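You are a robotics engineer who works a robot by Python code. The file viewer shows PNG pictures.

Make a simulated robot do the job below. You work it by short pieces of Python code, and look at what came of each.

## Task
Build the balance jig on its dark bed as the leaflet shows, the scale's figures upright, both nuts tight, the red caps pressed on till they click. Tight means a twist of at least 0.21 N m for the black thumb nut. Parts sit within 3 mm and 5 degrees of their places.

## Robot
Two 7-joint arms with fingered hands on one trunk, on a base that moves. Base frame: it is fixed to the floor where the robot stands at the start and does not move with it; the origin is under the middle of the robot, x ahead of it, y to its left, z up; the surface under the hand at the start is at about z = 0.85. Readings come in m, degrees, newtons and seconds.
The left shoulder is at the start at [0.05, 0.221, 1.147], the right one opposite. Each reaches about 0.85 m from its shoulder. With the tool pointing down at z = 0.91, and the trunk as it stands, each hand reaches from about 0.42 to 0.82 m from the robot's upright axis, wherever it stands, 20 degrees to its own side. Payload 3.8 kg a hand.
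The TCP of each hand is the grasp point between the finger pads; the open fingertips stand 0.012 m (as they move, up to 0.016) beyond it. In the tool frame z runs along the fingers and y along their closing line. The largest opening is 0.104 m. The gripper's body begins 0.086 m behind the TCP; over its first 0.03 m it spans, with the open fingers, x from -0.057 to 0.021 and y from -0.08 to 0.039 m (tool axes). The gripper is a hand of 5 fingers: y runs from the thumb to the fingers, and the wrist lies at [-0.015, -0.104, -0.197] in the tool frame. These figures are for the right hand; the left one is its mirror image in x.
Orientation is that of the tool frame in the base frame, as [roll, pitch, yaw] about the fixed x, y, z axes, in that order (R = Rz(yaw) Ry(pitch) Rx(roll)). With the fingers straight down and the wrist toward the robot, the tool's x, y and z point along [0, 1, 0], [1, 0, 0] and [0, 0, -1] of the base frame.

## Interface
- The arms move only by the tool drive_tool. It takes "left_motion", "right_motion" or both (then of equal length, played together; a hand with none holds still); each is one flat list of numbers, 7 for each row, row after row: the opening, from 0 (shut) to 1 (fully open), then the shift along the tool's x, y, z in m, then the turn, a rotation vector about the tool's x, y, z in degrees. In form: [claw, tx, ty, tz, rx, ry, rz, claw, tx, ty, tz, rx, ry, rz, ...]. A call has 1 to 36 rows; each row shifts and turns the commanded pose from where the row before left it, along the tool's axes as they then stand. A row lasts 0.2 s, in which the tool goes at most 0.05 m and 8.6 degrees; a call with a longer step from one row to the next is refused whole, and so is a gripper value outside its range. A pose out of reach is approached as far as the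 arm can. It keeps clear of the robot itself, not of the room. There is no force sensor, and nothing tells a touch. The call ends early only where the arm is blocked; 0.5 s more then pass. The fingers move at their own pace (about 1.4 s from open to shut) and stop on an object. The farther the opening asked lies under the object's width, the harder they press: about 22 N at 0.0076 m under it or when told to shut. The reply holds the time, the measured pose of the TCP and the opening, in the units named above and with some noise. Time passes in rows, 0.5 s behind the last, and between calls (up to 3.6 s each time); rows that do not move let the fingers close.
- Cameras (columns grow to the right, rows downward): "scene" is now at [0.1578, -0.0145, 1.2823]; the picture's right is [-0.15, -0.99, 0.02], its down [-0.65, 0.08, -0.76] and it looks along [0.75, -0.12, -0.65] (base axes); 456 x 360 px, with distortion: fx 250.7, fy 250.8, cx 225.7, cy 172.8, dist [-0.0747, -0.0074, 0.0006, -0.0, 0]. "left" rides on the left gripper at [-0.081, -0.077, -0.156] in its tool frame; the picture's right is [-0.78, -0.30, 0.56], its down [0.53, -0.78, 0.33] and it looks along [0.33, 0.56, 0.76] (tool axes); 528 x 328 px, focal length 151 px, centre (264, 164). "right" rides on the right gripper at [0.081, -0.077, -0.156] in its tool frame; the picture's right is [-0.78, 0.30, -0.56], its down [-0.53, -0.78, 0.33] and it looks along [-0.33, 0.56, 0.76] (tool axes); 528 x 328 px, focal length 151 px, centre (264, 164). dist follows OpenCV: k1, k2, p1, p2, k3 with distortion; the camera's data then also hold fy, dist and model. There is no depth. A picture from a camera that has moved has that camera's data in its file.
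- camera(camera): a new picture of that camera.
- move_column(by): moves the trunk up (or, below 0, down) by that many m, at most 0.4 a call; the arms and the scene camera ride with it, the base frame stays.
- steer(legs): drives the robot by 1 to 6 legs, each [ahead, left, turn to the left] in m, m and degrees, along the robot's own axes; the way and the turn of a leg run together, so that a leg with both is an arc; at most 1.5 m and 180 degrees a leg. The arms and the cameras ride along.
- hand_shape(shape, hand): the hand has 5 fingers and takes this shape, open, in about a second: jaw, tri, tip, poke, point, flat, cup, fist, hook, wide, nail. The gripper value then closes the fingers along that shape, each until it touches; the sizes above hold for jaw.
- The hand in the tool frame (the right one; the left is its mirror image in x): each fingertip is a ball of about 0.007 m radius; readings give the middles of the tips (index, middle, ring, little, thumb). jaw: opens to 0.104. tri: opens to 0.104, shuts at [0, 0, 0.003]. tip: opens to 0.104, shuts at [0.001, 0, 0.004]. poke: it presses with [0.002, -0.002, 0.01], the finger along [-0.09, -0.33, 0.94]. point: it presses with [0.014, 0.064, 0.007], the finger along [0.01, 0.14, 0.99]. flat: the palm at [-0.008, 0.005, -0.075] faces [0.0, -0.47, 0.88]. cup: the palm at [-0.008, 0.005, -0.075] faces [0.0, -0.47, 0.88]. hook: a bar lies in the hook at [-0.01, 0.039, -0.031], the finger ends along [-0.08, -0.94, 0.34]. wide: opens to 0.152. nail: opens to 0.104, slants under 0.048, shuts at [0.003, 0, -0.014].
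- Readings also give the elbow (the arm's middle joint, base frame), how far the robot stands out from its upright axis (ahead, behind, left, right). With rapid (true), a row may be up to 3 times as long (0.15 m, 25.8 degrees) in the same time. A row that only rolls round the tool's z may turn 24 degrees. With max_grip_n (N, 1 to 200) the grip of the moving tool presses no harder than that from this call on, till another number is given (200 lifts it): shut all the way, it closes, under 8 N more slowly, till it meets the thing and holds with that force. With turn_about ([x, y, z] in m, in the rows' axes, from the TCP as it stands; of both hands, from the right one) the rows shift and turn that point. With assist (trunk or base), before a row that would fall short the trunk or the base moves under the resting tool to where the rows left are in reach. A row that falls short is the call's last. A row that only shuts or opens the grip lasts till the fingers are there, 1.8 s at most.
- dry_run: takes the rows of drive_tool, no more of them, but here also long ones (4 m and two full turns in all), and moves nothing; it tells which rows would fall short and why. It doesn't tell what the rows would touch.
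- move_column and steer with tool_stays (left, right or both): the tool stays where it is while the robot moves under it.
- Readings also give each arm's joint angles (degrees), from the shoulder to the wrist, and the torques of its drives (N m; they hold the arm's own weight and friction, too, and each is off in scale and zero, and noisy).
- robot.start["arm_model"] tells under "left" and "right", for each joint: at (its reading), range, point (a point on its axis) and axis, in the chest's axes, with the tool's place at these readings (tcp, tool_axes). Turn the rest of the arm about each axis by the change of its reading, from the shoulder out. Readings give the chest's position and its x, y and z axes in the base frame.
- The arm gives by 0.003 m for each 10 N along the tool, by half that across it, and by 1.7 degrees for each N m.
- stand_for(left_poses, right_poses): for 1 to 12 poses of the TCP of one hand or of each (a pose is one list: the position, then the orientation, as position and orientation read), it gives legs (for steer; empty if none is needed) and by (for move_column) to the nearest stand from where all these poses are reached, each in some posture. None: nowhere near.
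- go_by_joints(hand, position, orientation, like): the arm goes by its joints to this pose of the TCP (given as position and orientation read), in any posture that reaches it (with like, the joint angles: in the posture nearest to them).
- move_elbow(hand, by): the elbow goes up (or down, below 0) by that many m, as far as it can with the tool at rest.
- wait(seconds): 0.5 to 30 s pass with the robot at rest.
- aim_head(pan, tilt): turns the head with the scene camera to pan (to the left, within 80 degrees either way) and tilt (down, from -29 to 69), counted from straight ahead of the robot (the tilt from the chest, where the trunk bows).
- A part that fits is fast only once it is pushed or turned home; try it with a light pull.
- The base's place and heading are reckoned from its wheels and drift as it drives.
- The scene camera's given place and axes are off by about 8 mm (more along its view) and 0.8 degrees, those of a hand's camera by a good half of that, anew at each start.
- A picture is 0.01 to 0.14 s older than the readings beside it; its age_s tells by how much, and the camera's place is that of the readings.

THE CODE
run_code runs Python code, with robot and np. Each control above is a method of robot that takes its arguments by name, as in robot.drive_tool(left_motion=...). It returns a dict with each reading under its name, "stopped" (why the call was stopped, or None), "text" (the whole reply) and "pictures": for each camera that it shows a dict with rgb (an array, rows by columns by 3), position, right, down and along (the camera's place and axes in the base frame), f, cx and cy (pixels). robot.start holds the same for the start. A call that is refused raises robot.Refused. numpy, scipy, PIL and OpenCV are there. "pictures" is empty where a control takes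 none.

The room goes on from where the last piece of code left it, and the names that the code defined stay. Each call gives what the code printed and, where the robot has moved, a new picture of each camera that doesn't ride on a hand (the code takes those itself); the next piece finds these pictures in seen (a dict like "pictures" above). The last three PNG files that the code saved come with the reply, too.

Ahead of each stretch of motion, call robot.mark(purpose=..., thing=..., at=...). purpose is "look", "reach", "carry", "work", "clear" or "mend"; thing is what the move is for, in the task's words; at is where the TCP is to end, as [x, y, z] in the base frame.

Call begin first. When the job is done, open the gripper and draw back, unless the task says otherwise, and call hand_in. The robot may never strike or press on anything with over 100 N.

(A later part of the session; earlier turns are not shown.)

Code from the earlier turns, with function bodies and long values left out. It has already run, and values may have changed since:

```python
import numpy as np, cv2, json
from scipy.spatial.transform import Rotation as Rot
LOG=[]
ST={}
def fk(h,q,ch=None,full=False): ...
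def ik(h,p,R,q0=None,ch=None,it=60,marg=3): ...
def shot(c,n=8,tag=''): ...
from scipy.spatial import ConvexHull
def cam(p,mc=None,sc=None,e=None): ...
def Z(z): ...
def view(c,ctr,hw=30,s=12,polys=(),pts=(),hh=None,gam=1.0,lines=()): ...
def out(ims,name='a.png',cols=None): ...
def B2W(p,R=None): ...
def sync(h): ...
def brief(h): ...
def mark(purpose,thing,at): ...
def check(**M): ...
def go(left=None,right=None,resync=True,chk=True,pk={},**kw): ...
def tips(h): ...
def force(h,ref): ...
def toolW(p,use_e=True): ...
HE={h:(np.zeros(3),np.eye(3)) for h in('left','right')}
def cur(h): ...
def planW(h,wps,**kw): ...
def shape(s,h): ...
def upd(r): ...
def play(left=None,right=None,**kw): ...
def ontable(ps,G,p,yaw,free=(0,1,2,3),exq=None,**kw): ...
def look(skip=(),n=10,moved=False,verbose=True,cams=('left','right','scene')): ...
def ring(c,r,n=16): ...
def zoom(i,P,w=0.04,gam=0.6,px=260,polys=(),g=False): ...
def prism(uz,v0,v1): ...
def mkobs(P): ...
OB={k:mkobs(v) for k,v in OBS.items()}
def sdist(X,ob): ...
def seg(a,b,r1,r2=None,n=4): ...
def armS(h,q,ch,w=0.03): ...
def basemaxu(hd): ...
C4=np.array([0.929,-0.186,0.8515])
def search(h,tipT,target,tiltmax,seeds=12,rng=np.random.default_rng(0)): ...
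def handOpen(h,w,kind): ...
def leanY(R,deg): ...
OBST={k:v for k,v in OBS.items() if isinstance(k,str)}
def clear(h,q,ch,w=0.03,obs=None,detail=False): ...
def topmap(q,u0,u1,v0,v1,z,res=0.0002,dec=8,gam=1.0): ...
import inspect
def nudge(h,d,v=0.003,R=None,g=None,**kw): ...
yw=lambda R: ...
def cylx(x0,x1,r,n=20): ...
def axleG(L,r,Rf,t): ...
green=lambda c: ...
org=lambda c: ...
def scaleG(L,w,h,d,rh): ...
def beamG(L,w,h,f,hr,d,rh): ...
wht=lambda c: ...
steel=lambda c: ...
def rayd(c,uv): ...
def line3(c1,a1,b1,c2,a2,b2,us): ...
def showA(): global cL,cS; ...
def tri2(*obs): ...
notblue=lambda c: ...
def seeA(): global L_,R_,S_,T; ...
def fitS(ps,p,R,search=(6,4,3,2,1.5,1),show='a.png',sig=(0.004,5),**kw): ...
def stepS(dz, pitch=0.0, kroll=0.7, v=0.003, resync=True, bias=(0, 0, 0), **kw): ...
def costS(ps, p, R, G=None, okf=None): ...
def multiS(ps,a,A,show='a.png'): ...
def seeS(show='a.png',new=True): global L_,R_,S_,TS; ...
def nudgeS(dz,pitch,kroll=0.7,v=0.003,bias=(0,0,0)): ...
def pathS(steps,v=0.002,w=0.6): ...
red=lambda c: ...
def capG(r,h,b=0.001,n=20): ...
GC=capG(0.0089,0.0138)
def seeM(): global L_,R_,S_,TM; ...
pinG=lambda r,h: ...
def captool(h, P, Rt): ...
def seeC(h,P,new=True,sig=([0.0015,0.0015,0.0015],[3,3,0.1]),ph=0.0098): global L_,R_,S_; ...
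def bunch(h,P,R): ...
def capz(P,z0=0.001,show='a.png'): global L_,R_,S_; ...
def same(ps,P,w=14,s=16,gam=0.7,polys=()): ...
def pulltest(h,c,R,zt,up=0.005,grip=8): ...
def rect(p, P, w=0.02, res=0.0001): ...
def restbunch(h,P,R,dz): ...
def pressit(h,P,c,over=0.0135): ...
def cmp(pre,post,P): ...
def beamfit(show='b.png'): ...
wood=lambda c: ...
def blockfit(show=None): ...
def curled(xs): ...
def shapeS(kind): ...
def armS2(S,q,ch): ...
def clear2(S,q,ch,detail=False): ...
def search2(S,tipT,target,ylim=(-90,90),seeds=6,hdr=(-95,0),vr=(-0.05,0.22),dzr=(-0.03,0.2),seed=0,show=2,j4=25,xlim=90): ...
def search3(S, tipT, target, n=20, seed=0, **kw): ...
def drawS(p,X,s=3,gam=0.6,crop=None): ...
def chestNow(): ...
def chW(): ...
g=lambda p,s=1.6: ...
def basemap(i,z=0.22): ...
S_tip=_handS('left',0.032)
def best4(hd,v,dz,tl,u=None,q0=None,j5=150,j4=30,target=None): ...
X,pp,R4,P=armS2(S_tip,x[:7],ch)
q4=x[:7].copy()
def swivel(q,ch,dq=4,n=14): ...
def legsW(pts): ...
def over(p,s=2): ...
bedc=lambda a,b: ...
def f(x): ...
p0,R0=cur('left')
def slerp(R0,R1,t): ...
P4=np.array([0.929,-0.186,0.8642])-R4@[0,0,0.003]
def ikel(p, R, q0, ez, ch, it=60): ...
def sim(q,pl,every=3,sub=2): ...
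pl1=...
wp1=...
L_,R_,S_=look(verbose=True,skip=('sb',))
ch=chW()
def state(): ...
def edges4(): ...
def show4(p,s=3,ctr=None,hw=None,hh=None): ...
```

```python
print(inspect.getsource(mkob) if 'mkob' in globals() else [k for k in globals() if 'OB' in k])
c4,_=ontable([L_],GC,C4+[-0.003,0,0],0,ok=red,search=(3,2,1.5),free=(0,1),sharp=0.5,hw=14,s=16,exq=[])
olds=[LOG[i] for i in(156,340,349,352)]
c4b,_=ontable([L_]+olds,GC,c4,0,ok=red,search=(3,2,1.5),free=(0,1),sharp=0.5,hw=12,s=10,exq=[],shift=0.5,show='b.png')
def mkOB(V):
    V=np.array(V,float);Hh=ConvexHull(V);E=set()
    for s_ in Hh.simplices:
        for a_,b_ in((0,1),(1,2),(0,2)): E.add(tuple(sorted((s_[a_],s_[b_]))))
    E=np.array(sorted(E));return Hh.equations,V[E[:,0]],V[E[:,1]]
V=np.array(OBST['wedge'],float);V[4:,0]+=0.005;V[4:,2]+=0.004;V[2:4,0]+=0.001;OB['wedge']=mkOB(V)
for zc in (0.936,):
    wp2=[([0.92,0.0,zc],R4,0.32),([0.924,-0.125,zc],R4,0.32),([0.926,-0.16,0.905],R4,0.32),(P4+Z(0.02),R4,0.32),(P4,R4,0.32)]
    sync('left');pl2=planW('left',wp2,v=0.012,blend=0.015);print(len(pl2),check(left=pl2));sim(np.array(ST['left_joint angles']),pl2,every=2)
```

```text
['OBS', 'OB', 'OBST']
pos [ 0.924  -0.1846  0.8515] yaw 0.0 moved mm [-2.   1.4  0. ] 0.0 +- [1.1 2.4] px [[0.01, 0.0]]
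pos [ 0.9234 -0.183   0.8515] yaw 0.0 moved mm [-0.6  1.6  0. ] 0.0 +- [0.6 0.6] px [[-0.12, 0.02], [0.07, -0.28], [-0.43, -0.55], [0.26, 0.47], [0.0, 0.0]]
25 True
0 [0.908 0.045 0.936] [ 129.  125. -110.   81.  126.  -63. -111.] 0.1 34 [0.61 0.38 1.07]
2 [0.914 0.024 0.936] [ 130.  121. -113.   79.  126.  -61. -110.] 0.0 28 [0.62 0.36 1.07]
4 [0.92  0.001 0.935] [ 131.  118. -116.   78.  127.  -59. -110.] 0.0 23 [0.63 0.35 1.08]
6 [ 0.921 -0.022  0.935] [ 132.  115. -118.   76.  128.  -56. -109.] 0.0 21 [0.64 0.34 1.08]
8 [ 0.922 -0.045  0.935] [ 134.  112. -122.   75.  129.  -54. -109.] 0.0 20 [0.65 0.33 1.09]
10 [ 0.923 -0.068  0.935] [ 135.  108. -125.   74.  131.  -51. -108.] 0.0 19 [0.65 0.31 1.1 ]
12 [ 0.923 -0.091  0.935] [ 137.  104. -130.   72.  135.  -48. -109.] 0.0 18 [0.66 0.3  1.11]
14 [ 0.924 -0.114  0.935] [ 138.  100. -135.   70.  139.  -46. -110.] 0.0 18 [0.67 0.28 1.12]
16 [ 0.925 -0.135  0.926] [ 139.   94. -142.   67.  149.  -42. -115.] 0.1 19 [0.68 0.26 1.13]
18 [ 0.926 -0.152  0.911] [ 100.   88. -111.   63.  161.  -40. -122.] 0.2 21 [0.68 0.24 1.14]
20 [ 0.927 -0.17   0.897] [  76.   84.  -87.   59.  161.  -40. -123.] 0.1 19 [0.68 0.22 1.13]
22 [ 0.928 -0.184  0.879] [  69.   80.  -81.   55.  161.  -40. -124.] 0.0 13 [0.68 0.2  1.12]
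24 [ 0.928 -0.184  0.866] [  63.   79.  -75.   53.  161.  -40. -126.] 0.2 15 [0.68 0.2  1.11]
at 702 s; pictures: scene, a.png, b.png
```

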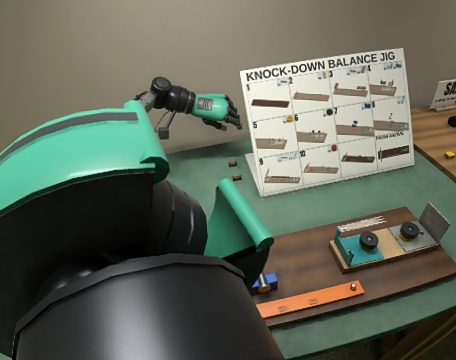

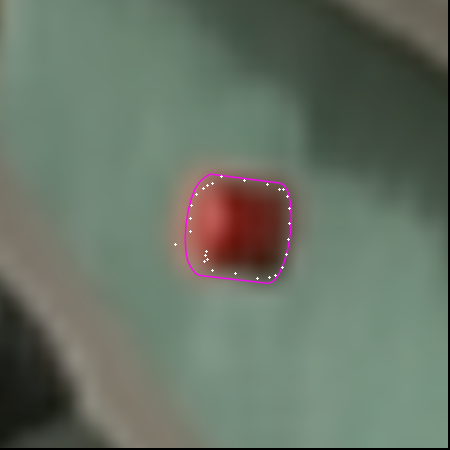

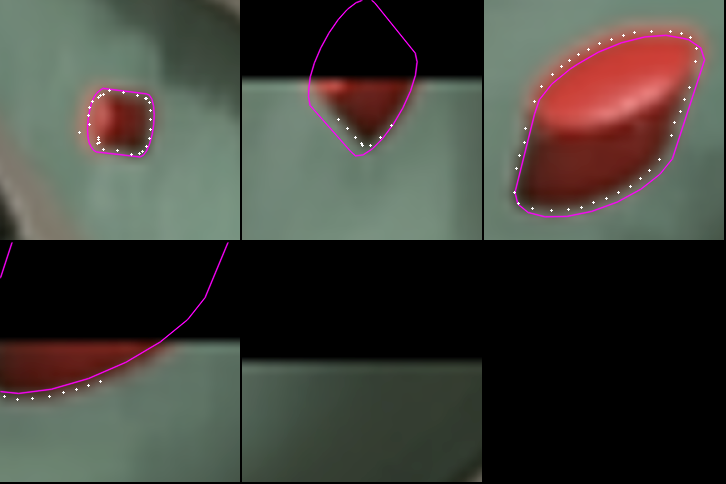

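```python
C4=np.array([0.9237,-0.1835,0.8515])
x,ch4,_=best4(-74.8,0.1862,0.006,12,u=0.1657,q0=q4,j5=156,target=C4+Z(0.0127));X_,pp,R4n,P=armS2(S_tip,x[:7],ch4);print(x.round(3),R4n.round(2),np.degrees(Rot.from_matrix(R4n@R4.T).as_rotvec()).round(1),clear2(S_tip,x[:7],ch4,True))
R4=R4n;P4=C4+Z(0.0127)-R4@[0,0,0.003]
upd(robot.move_elbow(hand='left',by=0.055));X=state()
zc=0.936
wp2=[([0.916,0.0,zc],R4,0.32),([0.919,-0.075,zc],R4,0.32)];wp3=[([0.92,-0.125,zc],R4,0.32),([0.921,-0.158,0.905],R4,0.32),(P4+Z(0.02),R4,0.32),(P4,R4,0.32)]
sync('left');pl2=planW('left',wp2+wp3,v=0.012,blend=0.015);okk=check(left=pl2);ch=chW();sim(np.array(ST['left_joint angles']),pl2,every=3)
if okk:
    go(left=wp2,pk=dict(v=0.016,blend=0.015))
    L_,R_,S_=look(verbose=False,skip=('sb',));X=state()
    out([show4(L_)],'a.png');out([show4(S_,s=8,ctr=(235,130),hw=70,hh=60)],'b.png')
```

```text
[  48.033   76.994  -50.57    53.632  144.453  -43.128 -112.226    0.015] [[ 0.79 -0.5   0.36]
 [-0.34 -0.84 -0.42]
 [ 0.52  0.21 -0.83]] [2.4 3.9 1.3] {'panel': (15, 75), 'wedge': (15, 9), 'plate': (29, 0), 'wall': (15, 68), 'table': (11, 10)}
fk-cur [-0.4  0.  -0.3] el [0.61  0.387 1.121] {'panel': (66, 45), 'wedge': (88, 2), 'plate': (85, 0), 'wall': (39, 68), 'table': (80, 10)}
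left W [0.9066 0.0501 0.9366] yaw/tilt [   8.7  -45.2 -114. ] w 0.0354 | err mm [ 0.5 -0.5 -0.3] deg [ 0.  -0.2 -0. ] q [ 108  122 -105   82  143  -56 -119]
0 [0.908 0.044 0.936] [ 108.  121. -105.   81.  143.  -55. -119.] 0.1 36 [0.61 0.38 1.12]
3 [0.915 0.01  0.936] [ 107.  115. -105.   78.  143.  -54. -113.] 0.0 25 [0.63 0.36 1.13]
6 [ 0.918 -0.025  0.935] [ 107.  109. -106.   76.  143.  -51. -111.] 0.1 20 [0.65 0.33 1.13]
9 [ 0.919 -0.061  0.935] [ 107.  104. -107.   73.  144.  -49. -109.] 0.1 18 [0.66 0.31 1.14]
12 [ 0.92  -0.097  0.935] [ 107.   98. -109.   71.  145.  -46. -108.] 0.2 17 [0.67 0.28 1.14]
15 [ 0.921 -0.131  0.929] [ 106.   92. -111.   66.  149.  -44. -109.] 0.0 16 [0.68 0.26 1.14]
18 [ 0.922 -0.158  0.905] [ 103.   86. -115.   61.  159.  -41. -115.] 0.0 18 [0.68 0.22 1.14]
21 [ 0.923 -0.182  0.88 ] [  82.   80.  -95.   54.  161.  -41. -118.] 0.0 7 [0.68 0.2  1.13]
23 [ 0.923 -0.182  0.866] [  75.   79.  -88.   53.  161.  -41. -120.] 0.0 11 [0.68 0.19 1.12]
left W [ 0.9182 -0.0734  0.9354] yaw/tilt [   6.7  -39.6 -113. ] w 0.0354 | err mm [-0.8  1.6 -0.6] deg [0.1 0.1 0.4] q [ 107  102 -108   73  144  -47 -108]
fk-cur [ 0.6 -1.3  0.7] el [0.663 0.302 1.138] {'panel': (47, 70), 'wedge': (32, 9), 'plate': (88, 0), 'wall': (18, 68), 'table': (79, 10)}
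left W [ 0.9189 -0.073   0.9348] yaw/tilt [   6.9  -39.5 -113. ] w 0.0354 | err mm [-0.8  1.6 -0.6] deg [0.1 0.1 0.4] q [ 107  102 -108   73  144  -47 -108]
at 706 s; pictures: scene, a.png, b.png
```

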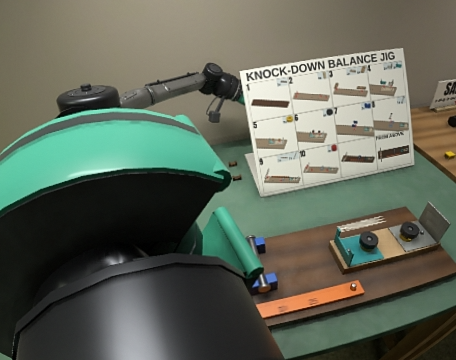

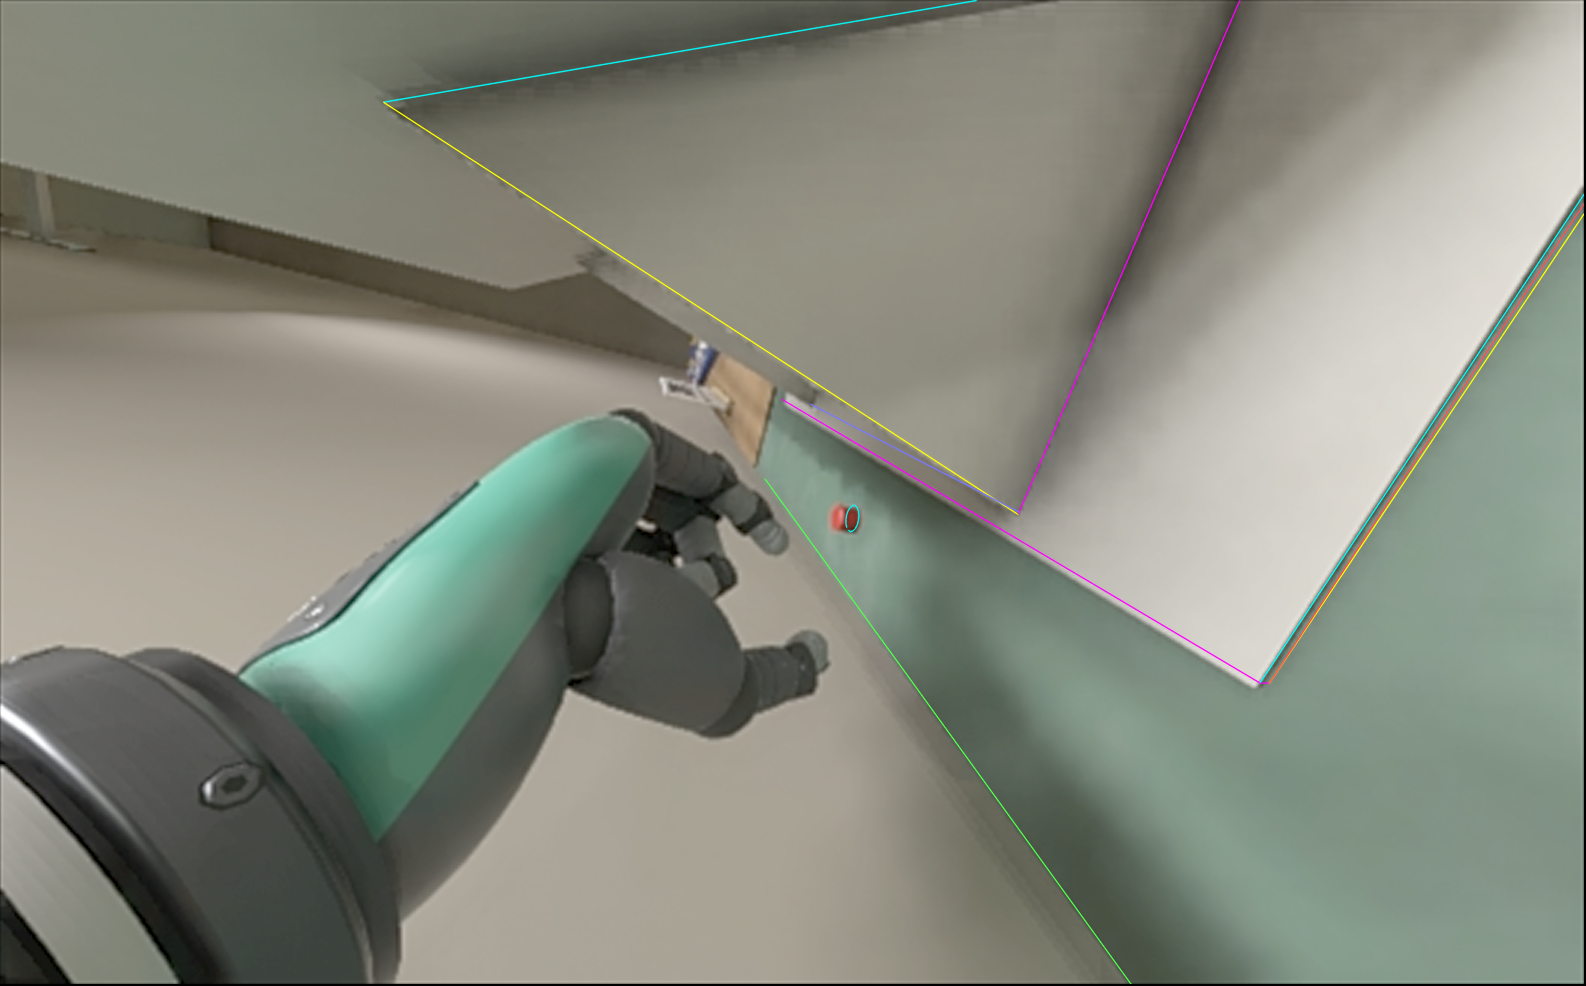

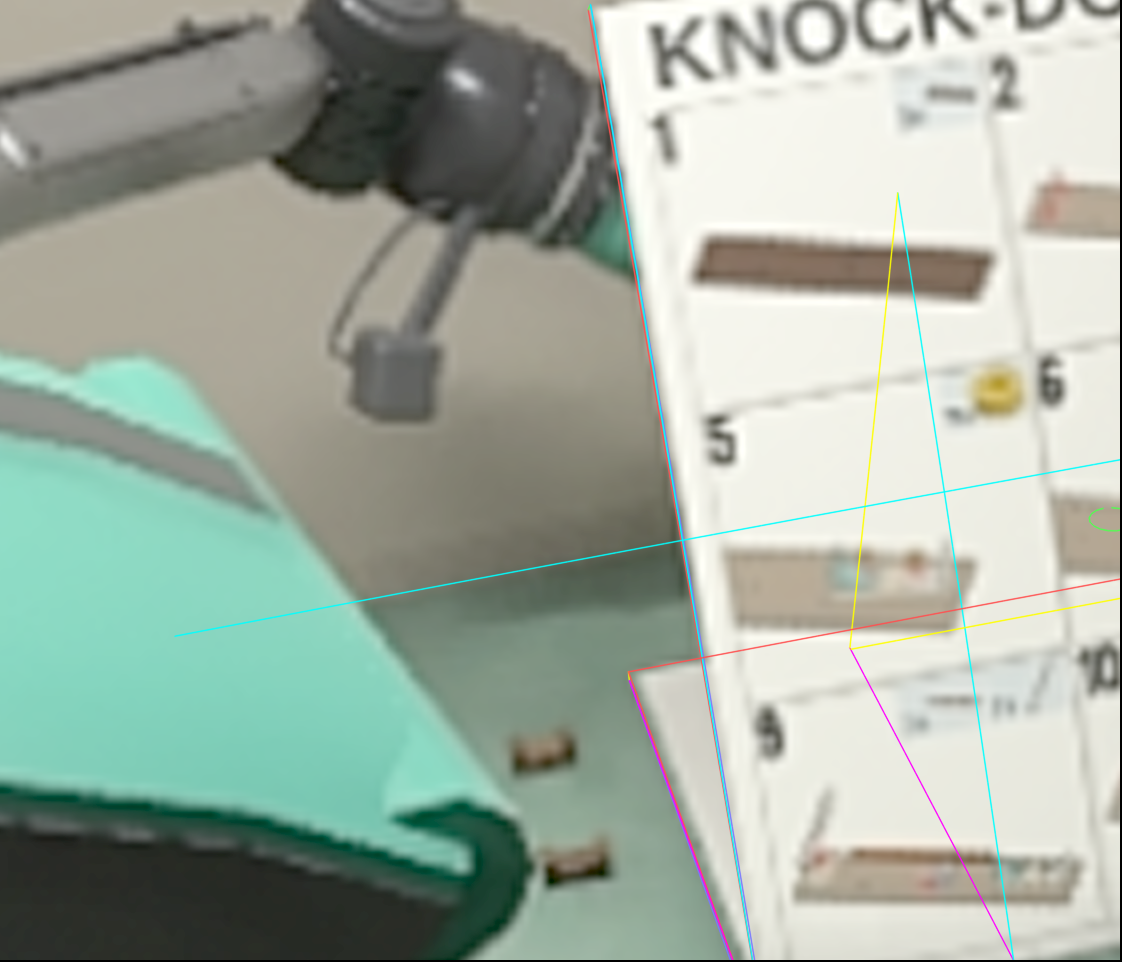

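```python
go(left=[([0.92,-0.122,0.934],R4,0.32),([0.9215,-0.16,0.893],R4,0.32)],pk=dict(v=0.011,blend=0.012))
X=state()
if ST['left_joint angles'][1]<88:
    upd(robot.move_elbow(hand='left',by=-0.04))
L_,R_,S_=look(verbose=False,skip=('sb',));X=state()
out([show4(L_)],'a.png');out([show4(S_,s=8,ctr=(235,130),hw=70,hh=60)],'b.png')
```

```text
left W [ 0.9213 -0.1608  0.8916] yaw/tilt [   6.5  -39.5 -113.5] w 0.0354 | err mm [-0.2 -0.8 -1.4] deg [ 0.2  0.2 -0.1] q [  99   84 -113   59  163  -41 -118]
fk-cur [ 0.3 -0.   1.9] el [0.683 0.217 1.142] {'panel': (20, 75), 'wedge': (22, 9), 'plate': (49, 0), 'wall': (18, 68), 'table': (37, 10)}
left W [ 0.9213 -0.1608  0.8916] yaw/tilt [   6.5  -39.5 -113.5] w 0.0354 | err mm [-0.2 -0.8 -1.4] deg [ 0.2  0.2 -0.1] q [  99   84 -113   59  163  -41 -118]
fk-cur [-0.4 -0.8  1.6] el [0.679 0.224 1.107] {'panel': (24, 75), 'wedge': (22, 9), 'plate': (49, 0), 'wall': (14, 68), 'table': (37, 10)}
left W [ 0.9219 -0.1611  0.8914] yaw/tilt [   6.4  -39.7 -113.4] w 0.0354 | err mm [ 0.3 -1.1 -1.6] deg [-0.   0.1 -0.2] q [  30   81  -31   59  141  -45 -109]
at 710 s; pictures: scene, a.png, b.png
```

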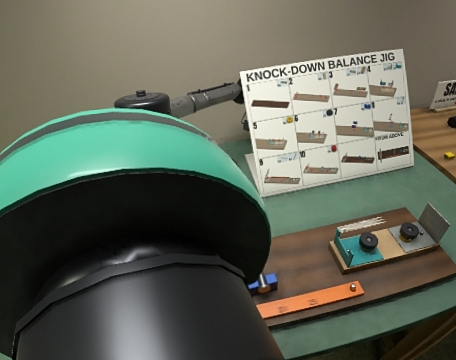

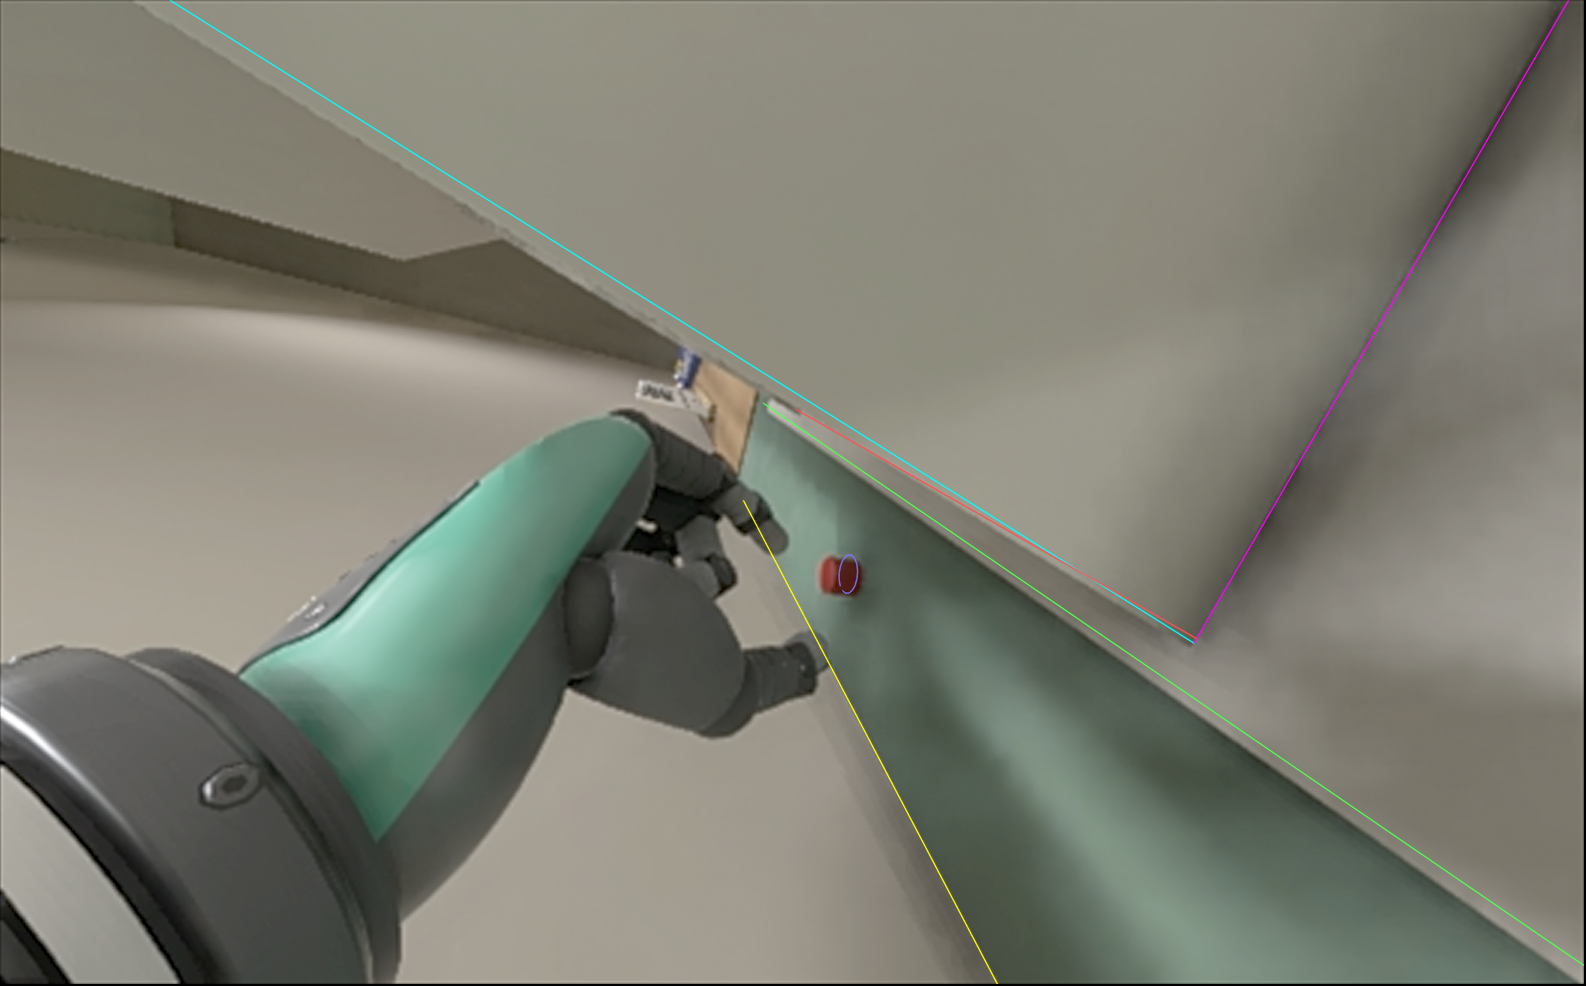

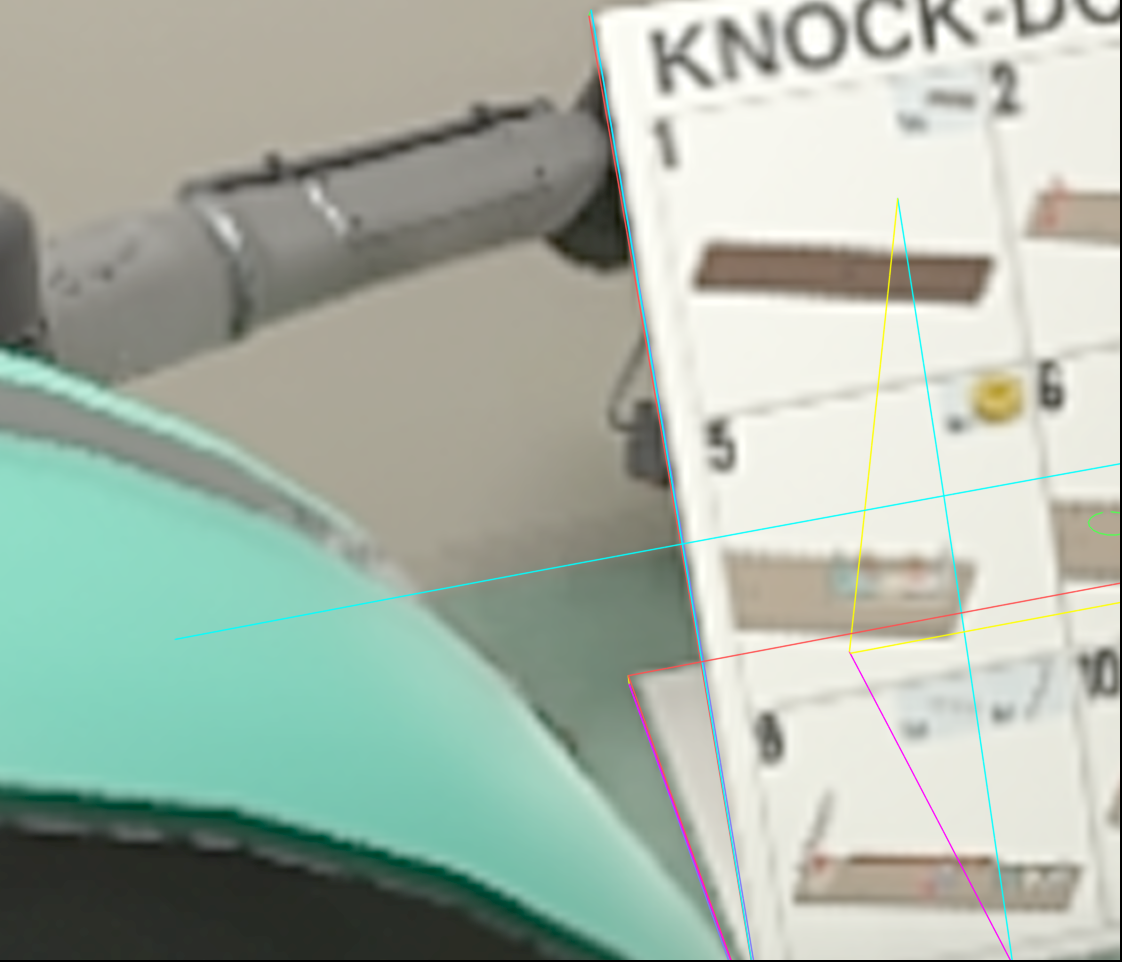

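```python
import inspect
X=state();print(tips('left'));print('C4',C4,'P4',P4,'cur',cur('left')[0]);print(R4.round(3));print(cur('left')[1].round(3));print(HE['left'][0],Rot.from_matrix(HE['left'][1]).as_rotvec(degrees=True))
L_,R_,S_=look(verbose=True)
c4,_=ontable([L_],GC,C4,0,ok=red,free=(0,1),sharp=0.5,exq=[],show='a.png');print(c4,c4-C4)
out([show4(L_,2)],'b.png')
print(HE['left'][0],Rot.from_matrix(HE['left'][1]).as_rotvec(degrees=True));print(cur('left')[0])
```

```text
fk-cur [-0.4 -0.8  1.6] el [0.679 0.224 1.107] {'panel': (24, 75), 'wedge': (22, 9), 'plate': (49, 0), 'wall': (14, 68), 'table': (37, 10)}
left W [ 0.9219 -0.1611  0.8914] yaw/tilt [   6.4  -39.7 -113.4] w 0.0354 | err mm [ 0.3 -1.1 -1.6] deg [-0.   0.1 -0.2] q [  30   81  -31   59  141  -45 -109]
[[-0.0008  0.0238  0.0034]
 [ 0.0085 -0.0043 -0.0474]
 [ 0.0246 -0.0068 -0.0543]
 [ 0.036  -0.0078 -0.0619]
 [ 0.0007 -0.0251  0.0034]]
C4 [ 0.9237 -0.1835  0.8515] P4 [ 0.9226 -0.1822  0.8667] cur [ 0.9219 -0.1611  0.8914]
[[ 0.786 -0.5    0.364]
 [-0.339 -0.841 -0.421]
 [ 0.516  0.208 -0.831]]
[[ 0.787 -0.501  0.361]
 [-0.341 -0.84  -0.422]
 [ 0.515  0.209 -0.832]]
[0. 0. 0.] [0. 0. 0.]
stand 178 base [0.1659 0.1861]
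  left pts 0 tcp off [0. 0. 0.]
  right pts 0 edges 102 med 0.13 tcp off [-0.6  0.1 -0.3]
  scene pts 0 edges 288 med 0.12
pos [ 0.9226 -0.1784  0.8515] yaw 0.0 moved mm [-1.1  5.1  0. ] 0.0 +- [0.5 0.8] px [[0.02, 0.0]]
[ 0.9226 -0.1784  0.8515] [-0.0011  0.0051  0.    ]
[0. 0. 0.] [0. 0. 0.]
[ 0.9219 -0.161   0.8914]
at 710 s; pictures: a.png, b.png
```

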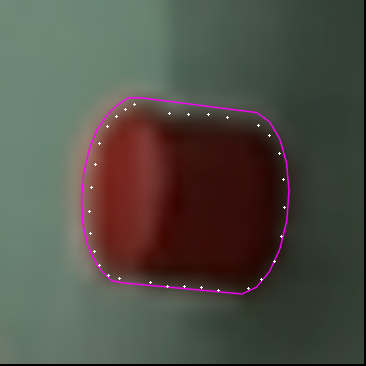

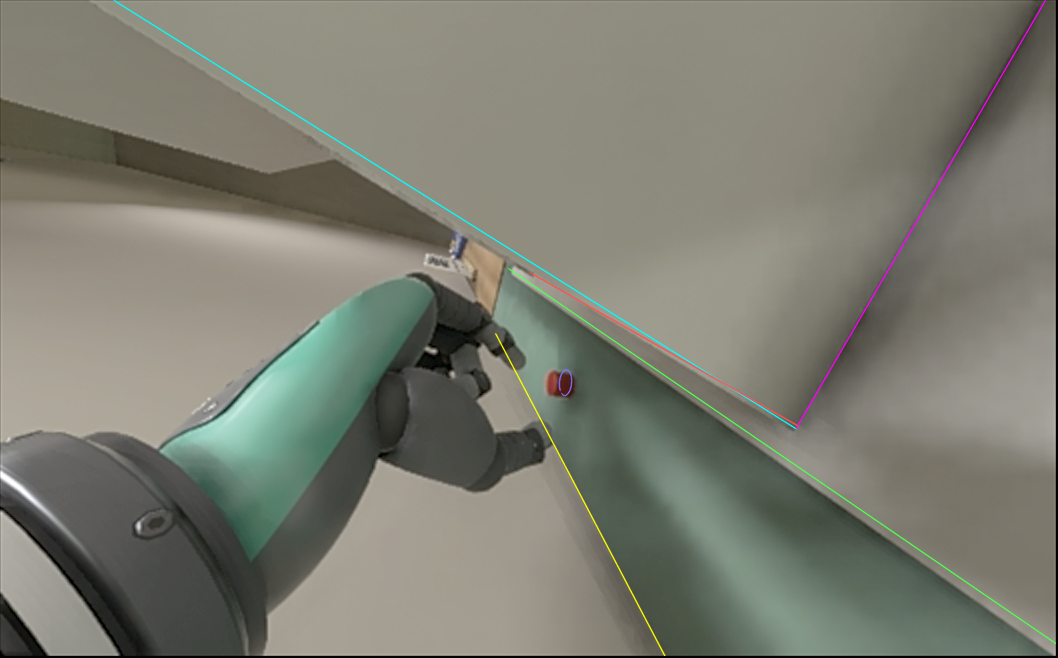

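```python
print(cam(L_)['position'])
PIC4=[L_]
for i in range(2):
    Lx=shot('left',20);PIC4.append(Lx)
    a,_=ontable([Lx],GC,c4,0,ok=red,free=(0,1),sharp=0.5,exq=[],show=None)
    b,_=ontable([Lx],GC,c4,0,ok=red,free=(0,1,2),sharp=0.5,exq=[],show='a.png')
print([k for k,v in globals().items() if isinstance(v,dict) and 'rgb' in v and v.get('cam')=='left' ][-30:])
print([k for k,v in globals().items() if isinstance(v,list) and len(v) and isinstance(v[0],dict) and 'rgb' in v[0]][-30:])
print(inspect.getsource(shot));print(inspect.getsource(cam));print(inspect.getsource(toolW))
out([zoom(Lx,c4+Z(0.007),w=0.06,px=700)],'b.png')
```

```text
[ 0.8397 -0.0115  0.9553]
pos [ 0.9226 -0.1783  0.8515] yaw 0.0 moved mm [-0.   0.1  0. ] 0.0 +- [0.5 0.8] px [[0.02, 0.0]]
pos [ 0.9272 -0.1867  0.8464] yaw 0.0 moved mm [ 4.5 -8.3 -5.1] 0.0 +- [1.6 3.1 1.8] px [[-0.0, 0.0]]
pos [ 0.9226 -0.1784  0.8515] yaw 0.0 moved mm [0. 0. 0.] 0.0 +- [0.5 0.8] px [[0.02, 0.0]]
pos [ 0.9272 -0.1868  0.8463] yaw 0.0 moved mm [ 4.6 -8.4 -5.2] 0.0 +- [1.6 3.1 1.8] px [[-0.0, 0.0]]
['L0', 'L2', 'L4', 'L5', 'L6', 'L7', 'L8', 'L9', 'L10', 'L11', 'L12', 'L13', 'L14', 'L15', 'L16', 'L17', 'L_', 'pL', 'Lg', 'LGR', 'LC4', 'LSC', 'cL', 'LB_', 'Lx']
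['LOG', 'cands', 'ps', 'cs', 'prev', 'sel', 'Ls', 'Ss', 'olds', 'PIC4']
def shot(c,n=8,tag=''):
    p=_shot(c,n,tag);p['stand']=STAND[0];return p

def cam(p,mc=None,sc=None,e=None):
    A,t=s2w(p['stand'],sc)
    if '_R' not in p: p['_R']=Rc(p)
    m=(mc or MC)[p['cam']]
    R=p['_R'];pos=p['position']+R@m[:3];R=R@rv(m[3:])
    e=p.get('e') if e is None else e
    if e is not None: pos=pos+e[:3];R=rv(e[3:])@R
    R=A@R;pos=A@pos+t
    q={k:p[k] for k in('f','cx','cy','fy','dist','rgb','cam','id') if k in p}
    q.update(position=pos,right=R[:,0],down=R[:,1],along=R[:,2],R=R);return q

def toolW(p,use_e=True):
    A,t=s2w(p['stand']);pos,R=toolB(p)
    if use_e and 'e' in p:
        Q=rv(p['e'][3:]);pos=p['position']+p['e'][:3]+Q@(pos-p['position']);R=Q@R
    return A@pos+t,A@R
at 710 s; pictures: a.png, b.png
```

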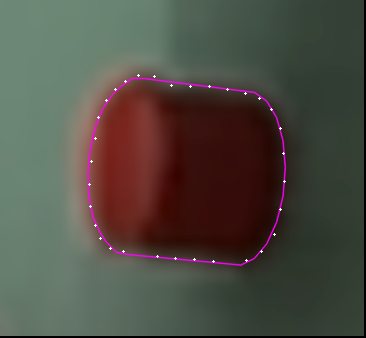

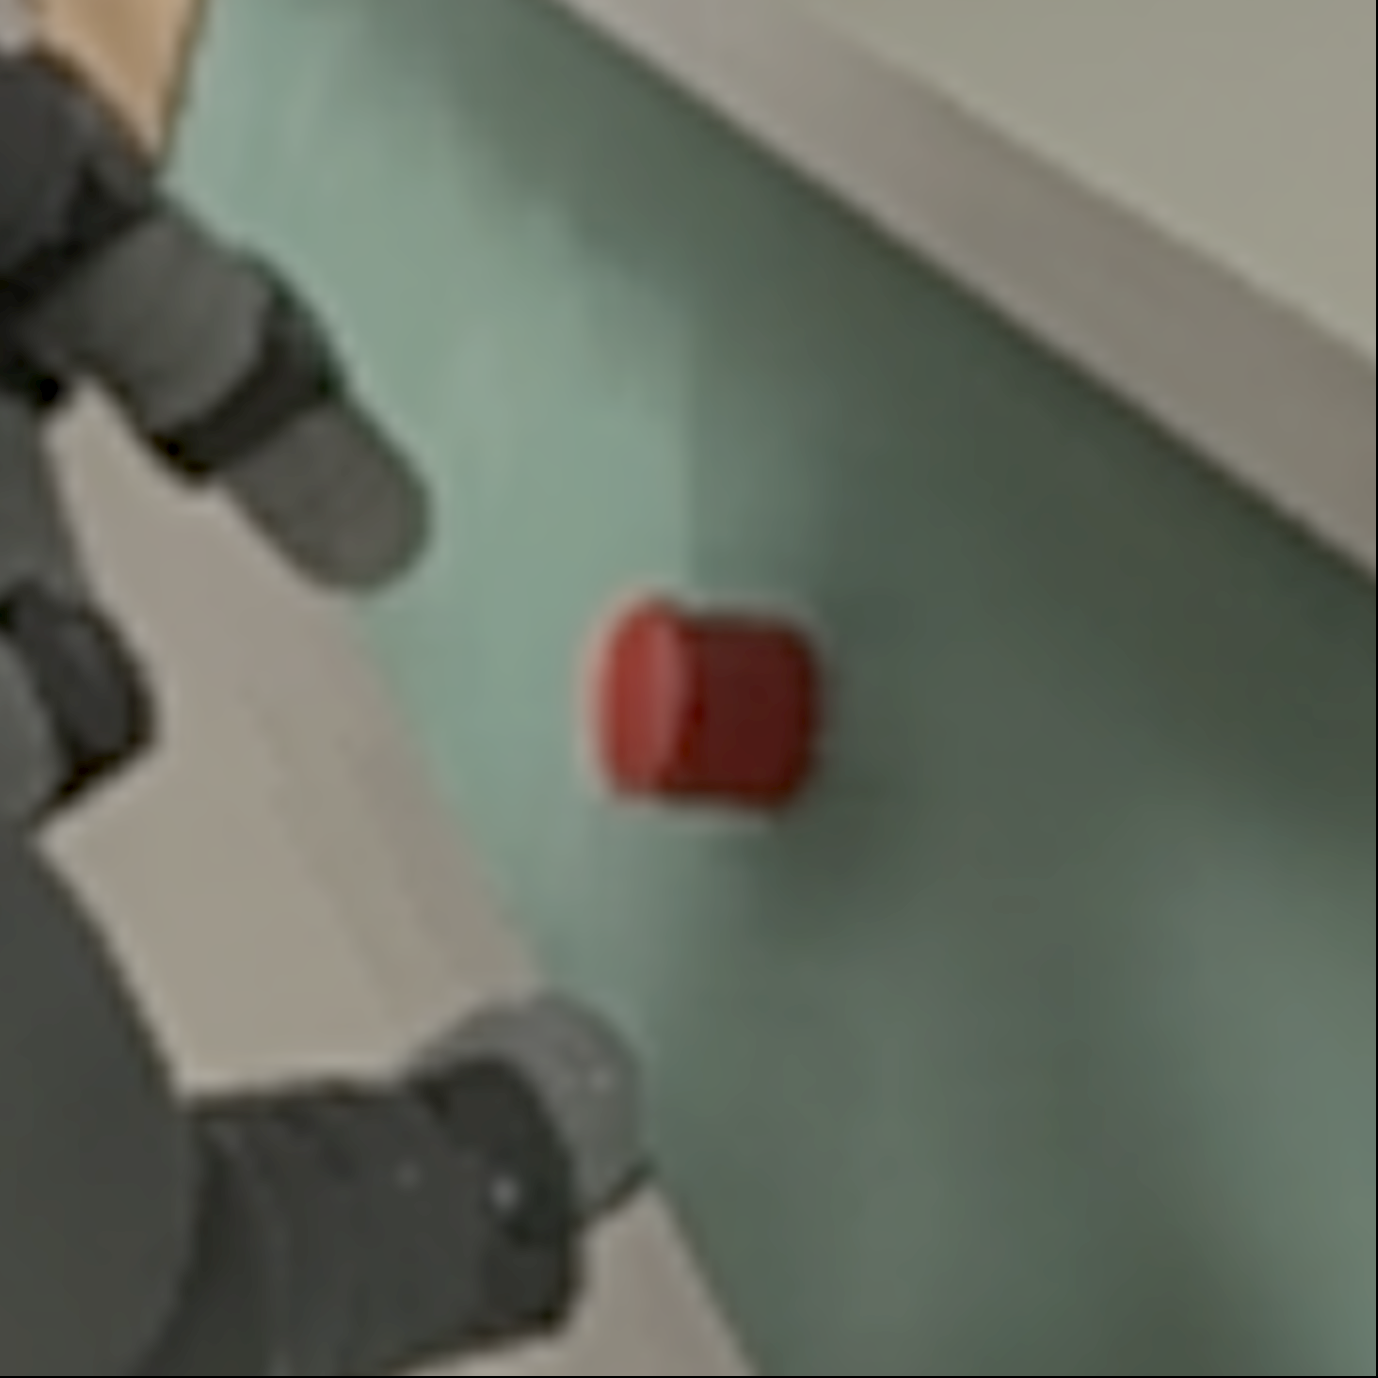

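```python
ls=[p for p in LOG if p['cam']=='left'][-14:]
good=[]
for p in ls:
    c=cam(p);d=c4-c['position']
    print(p['id'],p['stand'],c['position'].round(3),(d/np.linalg.norm(d)).round(2),round(np.linalg.norm(d),3),'e' in p and p['e'].round(4))
    try:
        a,_=ontable([p],GC,c4,0,ok=red,free=(0,1),sharp=0.5,exq=[],show=None)
    except Exception as e: print('  fail',str(e)[:50])
```

```text
568 168 [0.388 0.462 1.052] [ 0.62 -0.75 -0.23] 0.858 [-0.0006 -0.0001  0.0003 -0.0001  0.0025 -0.0014]
pos [ 0.9226 -0.1784  0.8515] yaw 0.0 moved mm [0. 0. 0.] 0.0 +- [0. 0.] px [[0.0, 0.0]]
571 169 [0.427 0.471 1.135] [ 0.57 -0.75 -0.33] 0.865 [-0.0001 -0.0002  0.0004 -0.0032  0.0003 -0.0012]
pos [ 0.9226 -0.1784  0.8515] yaw 0.0 moved mm [0. 0. 0.] 0.0 +- [0. 0.] px [[0.0, 0.0]]
574 170 [0.511 0.468 1.136] [ 0.5  -0.79 -0.35] 0.817 [-0.0002 -0.0004  0.0004 -0.0027  0.003  -0.0016]
pos [ 0.9226 -0.1784  0.8515] yaw 0.0 moved mm [0. 0. 0.] 0.0 +- [0. 0.] px [[0.0, 0.0]]
577 171 [0.513 0.468 1.135] [ 0.5  -0.79 -0.35] 0.817 [-0.0004 -0.0002 -0.     -0.0021  0.0013 -0.003 ]
pos [ 0.9226 -0.1784  0.8515] yaw 0.0 moved mm [0. 0. 0.] 0.0 +- [0. 0.] px [[0.0, 0.0]]
580 172 [0.513 0.468 1.135] [ 0.5  -0.79 -0.35] 0.817 [-0.0004 -0.0001  0.     -0.002   0.0014 -0.003 ]
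pos [ 0.9226 -0.1784  0.8515] yaw 0.0 moved mm [0. 0. 0.] 0.0 +- [0. 0.] px [[0.0, 0.0]]
583 173 [0.512 0.468 1.135] [ 0.5  -0.79 -0.35] 0.817 [-0.0004 -0.0002  0.     -0.0022  0.0014 -0.003 ]
pos [ 0.9226 -0.1784  0.8515] yaw 0.0 moved mm [0. 0. 0.] 0.0 +- [0. 0.] px [[0.0, 0.0]]
586 174 [ 0.447 -0.097  1.136] [ 0.85 -0.15 -0.51] 0.56 [0. 0. 0. 0. 0. 0.]
pos [ 0.9226 -0.1784  0.8515] yaw 0.0 moved mm [0. 0. 0.] 0.0 +- [0. 0.] px [[0.0, 0.0]]
589 174 [ 0.446 -0.097  1.136] [ 0.85 -0.15 -0.51] 0.561 [-0.0006  0.0001  0.0001  0.0001  0.0039  0.0002]
pos [ 0.9226 -0.1784  0.8515] yaw 0.0 moved mm [0. 0. 0.] 0.0 +- [0. 0.] px [[0.0, 0.0]]
592 175 [0.823 0.205 0.988] [ 0.24 -0.91 -0.33] 0.419 [-0.0003 -0.0001  0.0003 -0.0018  0.0031 -0.0009]
pos [ 0.924  -0.1846  0.8515] yaw 0.0 moved mm [ 1.3 -6.2  0. ] 0.0 +- [1.1 2.4] px [[0.01, 0.0]]
595 176 [0.835 0.075 0.999] [ 0.29 -0.83 -0.48] 0.306 [ 0. -0. -0. -0. -0. -0.]
pos [ 0.9237 -0.1798  0.8515] yaw 0.0 moved mm [ 1.  -1.4  0. ] 0.0 +- [0.6 1. ] px [[0.01, 0.0]]
598 177 [ 0.84  -0.012  0.955] [ 0.39 -0.78 -0.49] 0.213 [ 0.  0.  0.  0.  0. -0.]
pos [ 0.9226 -0.1784  0.8515] yaw 0.0 moved mm [ 0. -0.  0.] 0.0 +- [0.5 0.8] px [[0.02, 0.0]]
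601 178 [ 0.84  -0.012  0.955] [ 0.39 -0.78 -0.49] 0.213 [ 0. -0. -0. -0.  0. -0.]
pos [ 0.9226 -0.1784  0.8515] yaw 0.0 moved mm [ 0. -0.  0.] 0.0 +- [0.5 0.8] px [[0.02, 0.0]]
604 178 [ 0.84  -0.012  0.955] [ 0.39 -0.78 -0.49] 0.213 False
pos [ 0.9226 -0.1783  0.8515] yaw 0.0 moved mm [-0.   0.1  0. ] 0.0 +- [0.5 0.8] px [[0.02, 0.0]]
605 178 [ 0.84  -0.012  0.955] [ 0.39 -0.78 -0.49] 0.213 False
pos [ 0.9226 -0.1784  0.8515] yaw 0.0 moved mm [0. 0. 0.] 0.0 +- [0.5 0.8] px [[0.02, 0.0]]
at 710 s; pictures: none, as the robot has not moved
```

```python
C4=np.array([0.9231,-0.1792,0.8515]);P4=C4+Z(0.0122)-R4@np.array([0,0,0.003]);print(P4)
ch=chW();sync('left')
wp=[(np.r_[P4[:2]+[0,0.002],0.881],R4,0.32),(np.r_[P4[:2],0.8735],R4,0.30)]
pl=planW('left',wp,v=0.008,blend=0.003);o=sim(np.array(ST['left_joint angles']),pl,every=1);print(clear2(S_tip,o[-1],ch,True));print(check(left=pl))
# index tip against the cap's top along the way
for p_,R__,g_ in pl:
    pw,Rw=B2W(p_,R__);w=0.0075+0.052*g_
    for nm,t in(('idx',[0,w,0.0034]),('th',[0,-w-0.001,0.0034])):
        x=pw+Rw@np.array(t);d=np.hypot(max(np.linalg.norm((x-C4)[:2])-0.0089,0),max(x[2]-0.8653,0))-0.007;print(nm,round(d*1e3,1),round((x[2]-0.8585)*1e3,1),end=' | ')
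    print()
```

```text
[ 0.922  -0.1779  0.8662]
0 [ 0.922 -0.164  0.889] [  31.   80.  -31.   58.  140.  -45. -109.] 0.1 14 [0.68 0.22 1.1 ]
1 [ 0.922 -0.169  0.886] [  33.   78.  -31.   57.  138.  -45. -108.] 0.0 14 [0.68 0.22 1.1 ]
2 [ 0.922 -0.175  0.882] [  35.   77.  -32.   56.  136.  -45. -108.] 0.0 14 [0.68 0.21 1.09]
3 [ 0.922 -0.177  0.876] [  35.   76.  -32.   55.  135.  -45. -108.] 0.2 14 [0.68 0.21 1.09]
4 [ 0.922 -0.178  0.874] [  35.   75.  -32.   55.  135.  -45. -108.] 0.0 14 [0.68 0.21 1.09]
{'panel': (16, 75), 'wedge': (16, 9), 'plate': (33, 0), 'wall': (14, 68), 'table': (17, 10)}
True
idx 19.7 33.1 | th 25.4 22.8 | 
idx 16.9 29.3 | th 19.3 19.1 | 
idx 15.2 25.5 | th 13.4 15.3 | 
idx 11.6 19.6 | th 8.8 9.6 | 
idx 10.1 17.0 | th 7.6 7.2 |
at 710 s; pictures: scene
```

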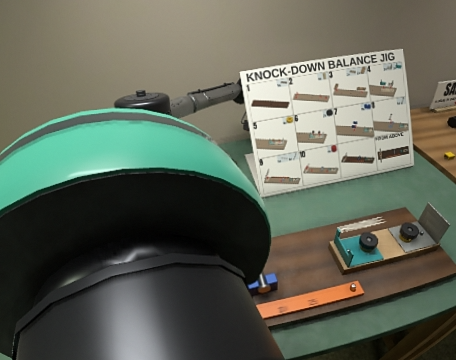

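```python
mark('reach','red cap behind the leaflet',P4)
ref=dict(ST);play(left=pl);X=state();print('F',force('left',ref)[0].round(1))
L_,R_,S_=look(verbose=False)
c4,_=ontable([L_],GC,C4,0,ok=red,free=(0,1),sharp=0.5,exq=[],show='a.png')
pw,Rw=toolW(L_);print('cap top centre in tool',(Rw.T@(c4+Z(0.0122)-pw)*1e3).round(1));print(tips('left')[[0,4]])
out([zoom(L_,c4+Z(0.007),w=0.045,px=450)],'b.png')
```

```text
left W [ 0.9214 -0.178   0.8761] yaw/tilt [   6.4  -39.8 -113.4] w 0.0317 | err mm [-0.6 -0.1  2.6] deg [-0.1  0.1 -0.2] q [  36   75  -32   55  135  -46 -108]
fk-cur [ 0.5 -1.   1.6] el [0.676 0.205 1.087] {'panel': (15, 75), 'wedge': (18, 9), 'plate': (36, 0), 'wall': (14, 68), 'table': (22, 10)}
left W [ 0.9214 -0.178   0.8761] yaw/tilt [   6.4  -39.8 -113.4] w 0.0317 | err mm [-0.6 -0.1  2.6] deg [-0.1  0.1 -0.2] q [  36   75  -32   55  135  -46 -108]
F [-2.2  0.2  1.2]
pos [ 0.9231 -0.1801  0.8515] yaw 0.0 moved mm [ 0.  -0.9  0. ] 0.0 +- [0.5 0.8] px [[0.02, 0.0]]
cap top centre in tool [-4.4 -1.8 11.8]
[[ 0.0005  0.0219  0.0037]
 [ 0.     -0.0216  0.0036]]
at 712 s; pictures: scene, a.png, b.png
```

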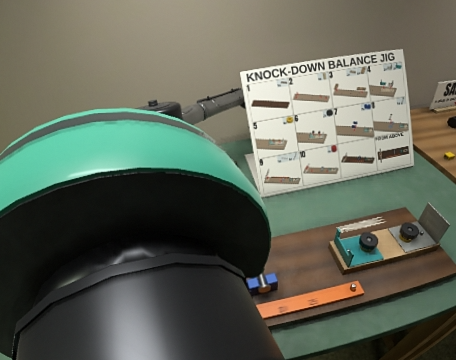

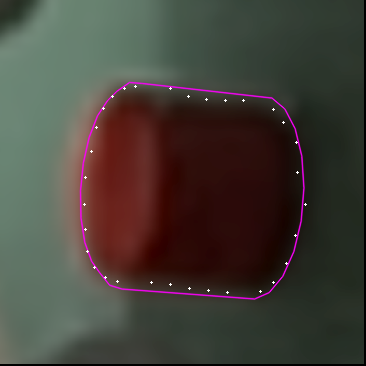

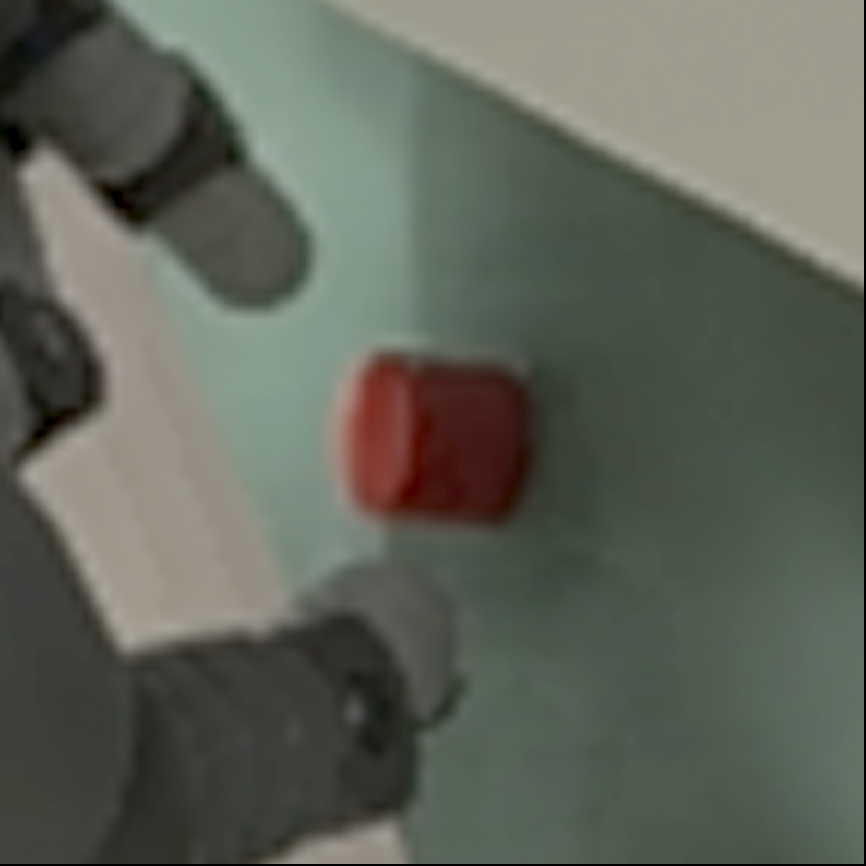

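```python
C4=np.array([0.9231,-0.1798,0.8515]);P4=C4+Z(0.0122)-R4@np.array([0.0003,0,0.0036]);print(P4)
p,_=cur('left');d=(P4-p)*1e3;print(d)
nudge('left',d,v=0.004,g=0.27)
X=state()
L_,R_,S_=look(verbose=False)
c4,_=ontable([L_],GC,C4,0,ok=red,free=(0,1),sharp=0.5,exq=[],show='a.png')
pw,Rw=toolW(L_);print('cap top centre in tool',(Rw.T@(c4+Z(0.0122)-pw)*1e3).round(1));print(tips('left')[[0,4]]);print(pw+tips('left')[[0,4]]@Rw.T)
out([zoom(L_,c4+Z(0.007),w=0.045,px=450)],'b.png')
```

```text
[ 0.9216 -0.1782  0.8665]
[ 0.1634 -0.1324 -9.5932]
left W [ 0.9209 -0.1785  0.8671] yaw/tilt [   6.3  -39.9 -113.4] w 0.0305 | err mm [-1.2 -0.4  3.2] deg [-0.2  0.2 -0.1] q [  36   74  -32   53  134  -46 -109]
F [ 1.7 -2.2 -2.4]
left W [ 0.9209 -0.1785  0.8671] yaw/tilt [   6.3  -39.9 -113.4] w 0.0305 | err mm [-1.2 -0.4  3.2] deg [-0.2  0.2 -0.1] q [  36   74  -32   53  134  -46 -109]
fk-cur [ 1.8 -0.9  1.3] el [0.674 0.202 1.082] {'panel': (17, 75), 'wedge': (16, 9), 'plate': (30, 0), 'wall': (13, 68), 'table': (12, 10)}
left W [ 0.9209 -0.1785  0.8671] yaw/tilt [   6.3  -39.9 -113.4] w 0.0305 | err mm [-1.2 -0.4  3.2] deg [-0.2  0.2 -0.1] q [  36   74  -32   53  134  -46 -109]
pos [ 0.9221 -0.1793  0.8515] yaw 0.0 moved mm [-1.   0.5  0. ] 0.0 +- [0.5 0.8] px [[0.02, 0.01]]
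cap top centre in tool [-0.6 -0.7  3.6]
[[ 0.0005  0.0219  0.0037]
 [ 0.     -0.0216  0.0036]]
[[ 0.9117 -0.1986  0.8689]
 [ 0.9331 -0.1619  0.8595]]
at 713 s; pictures: scene, a.png, b.png
```

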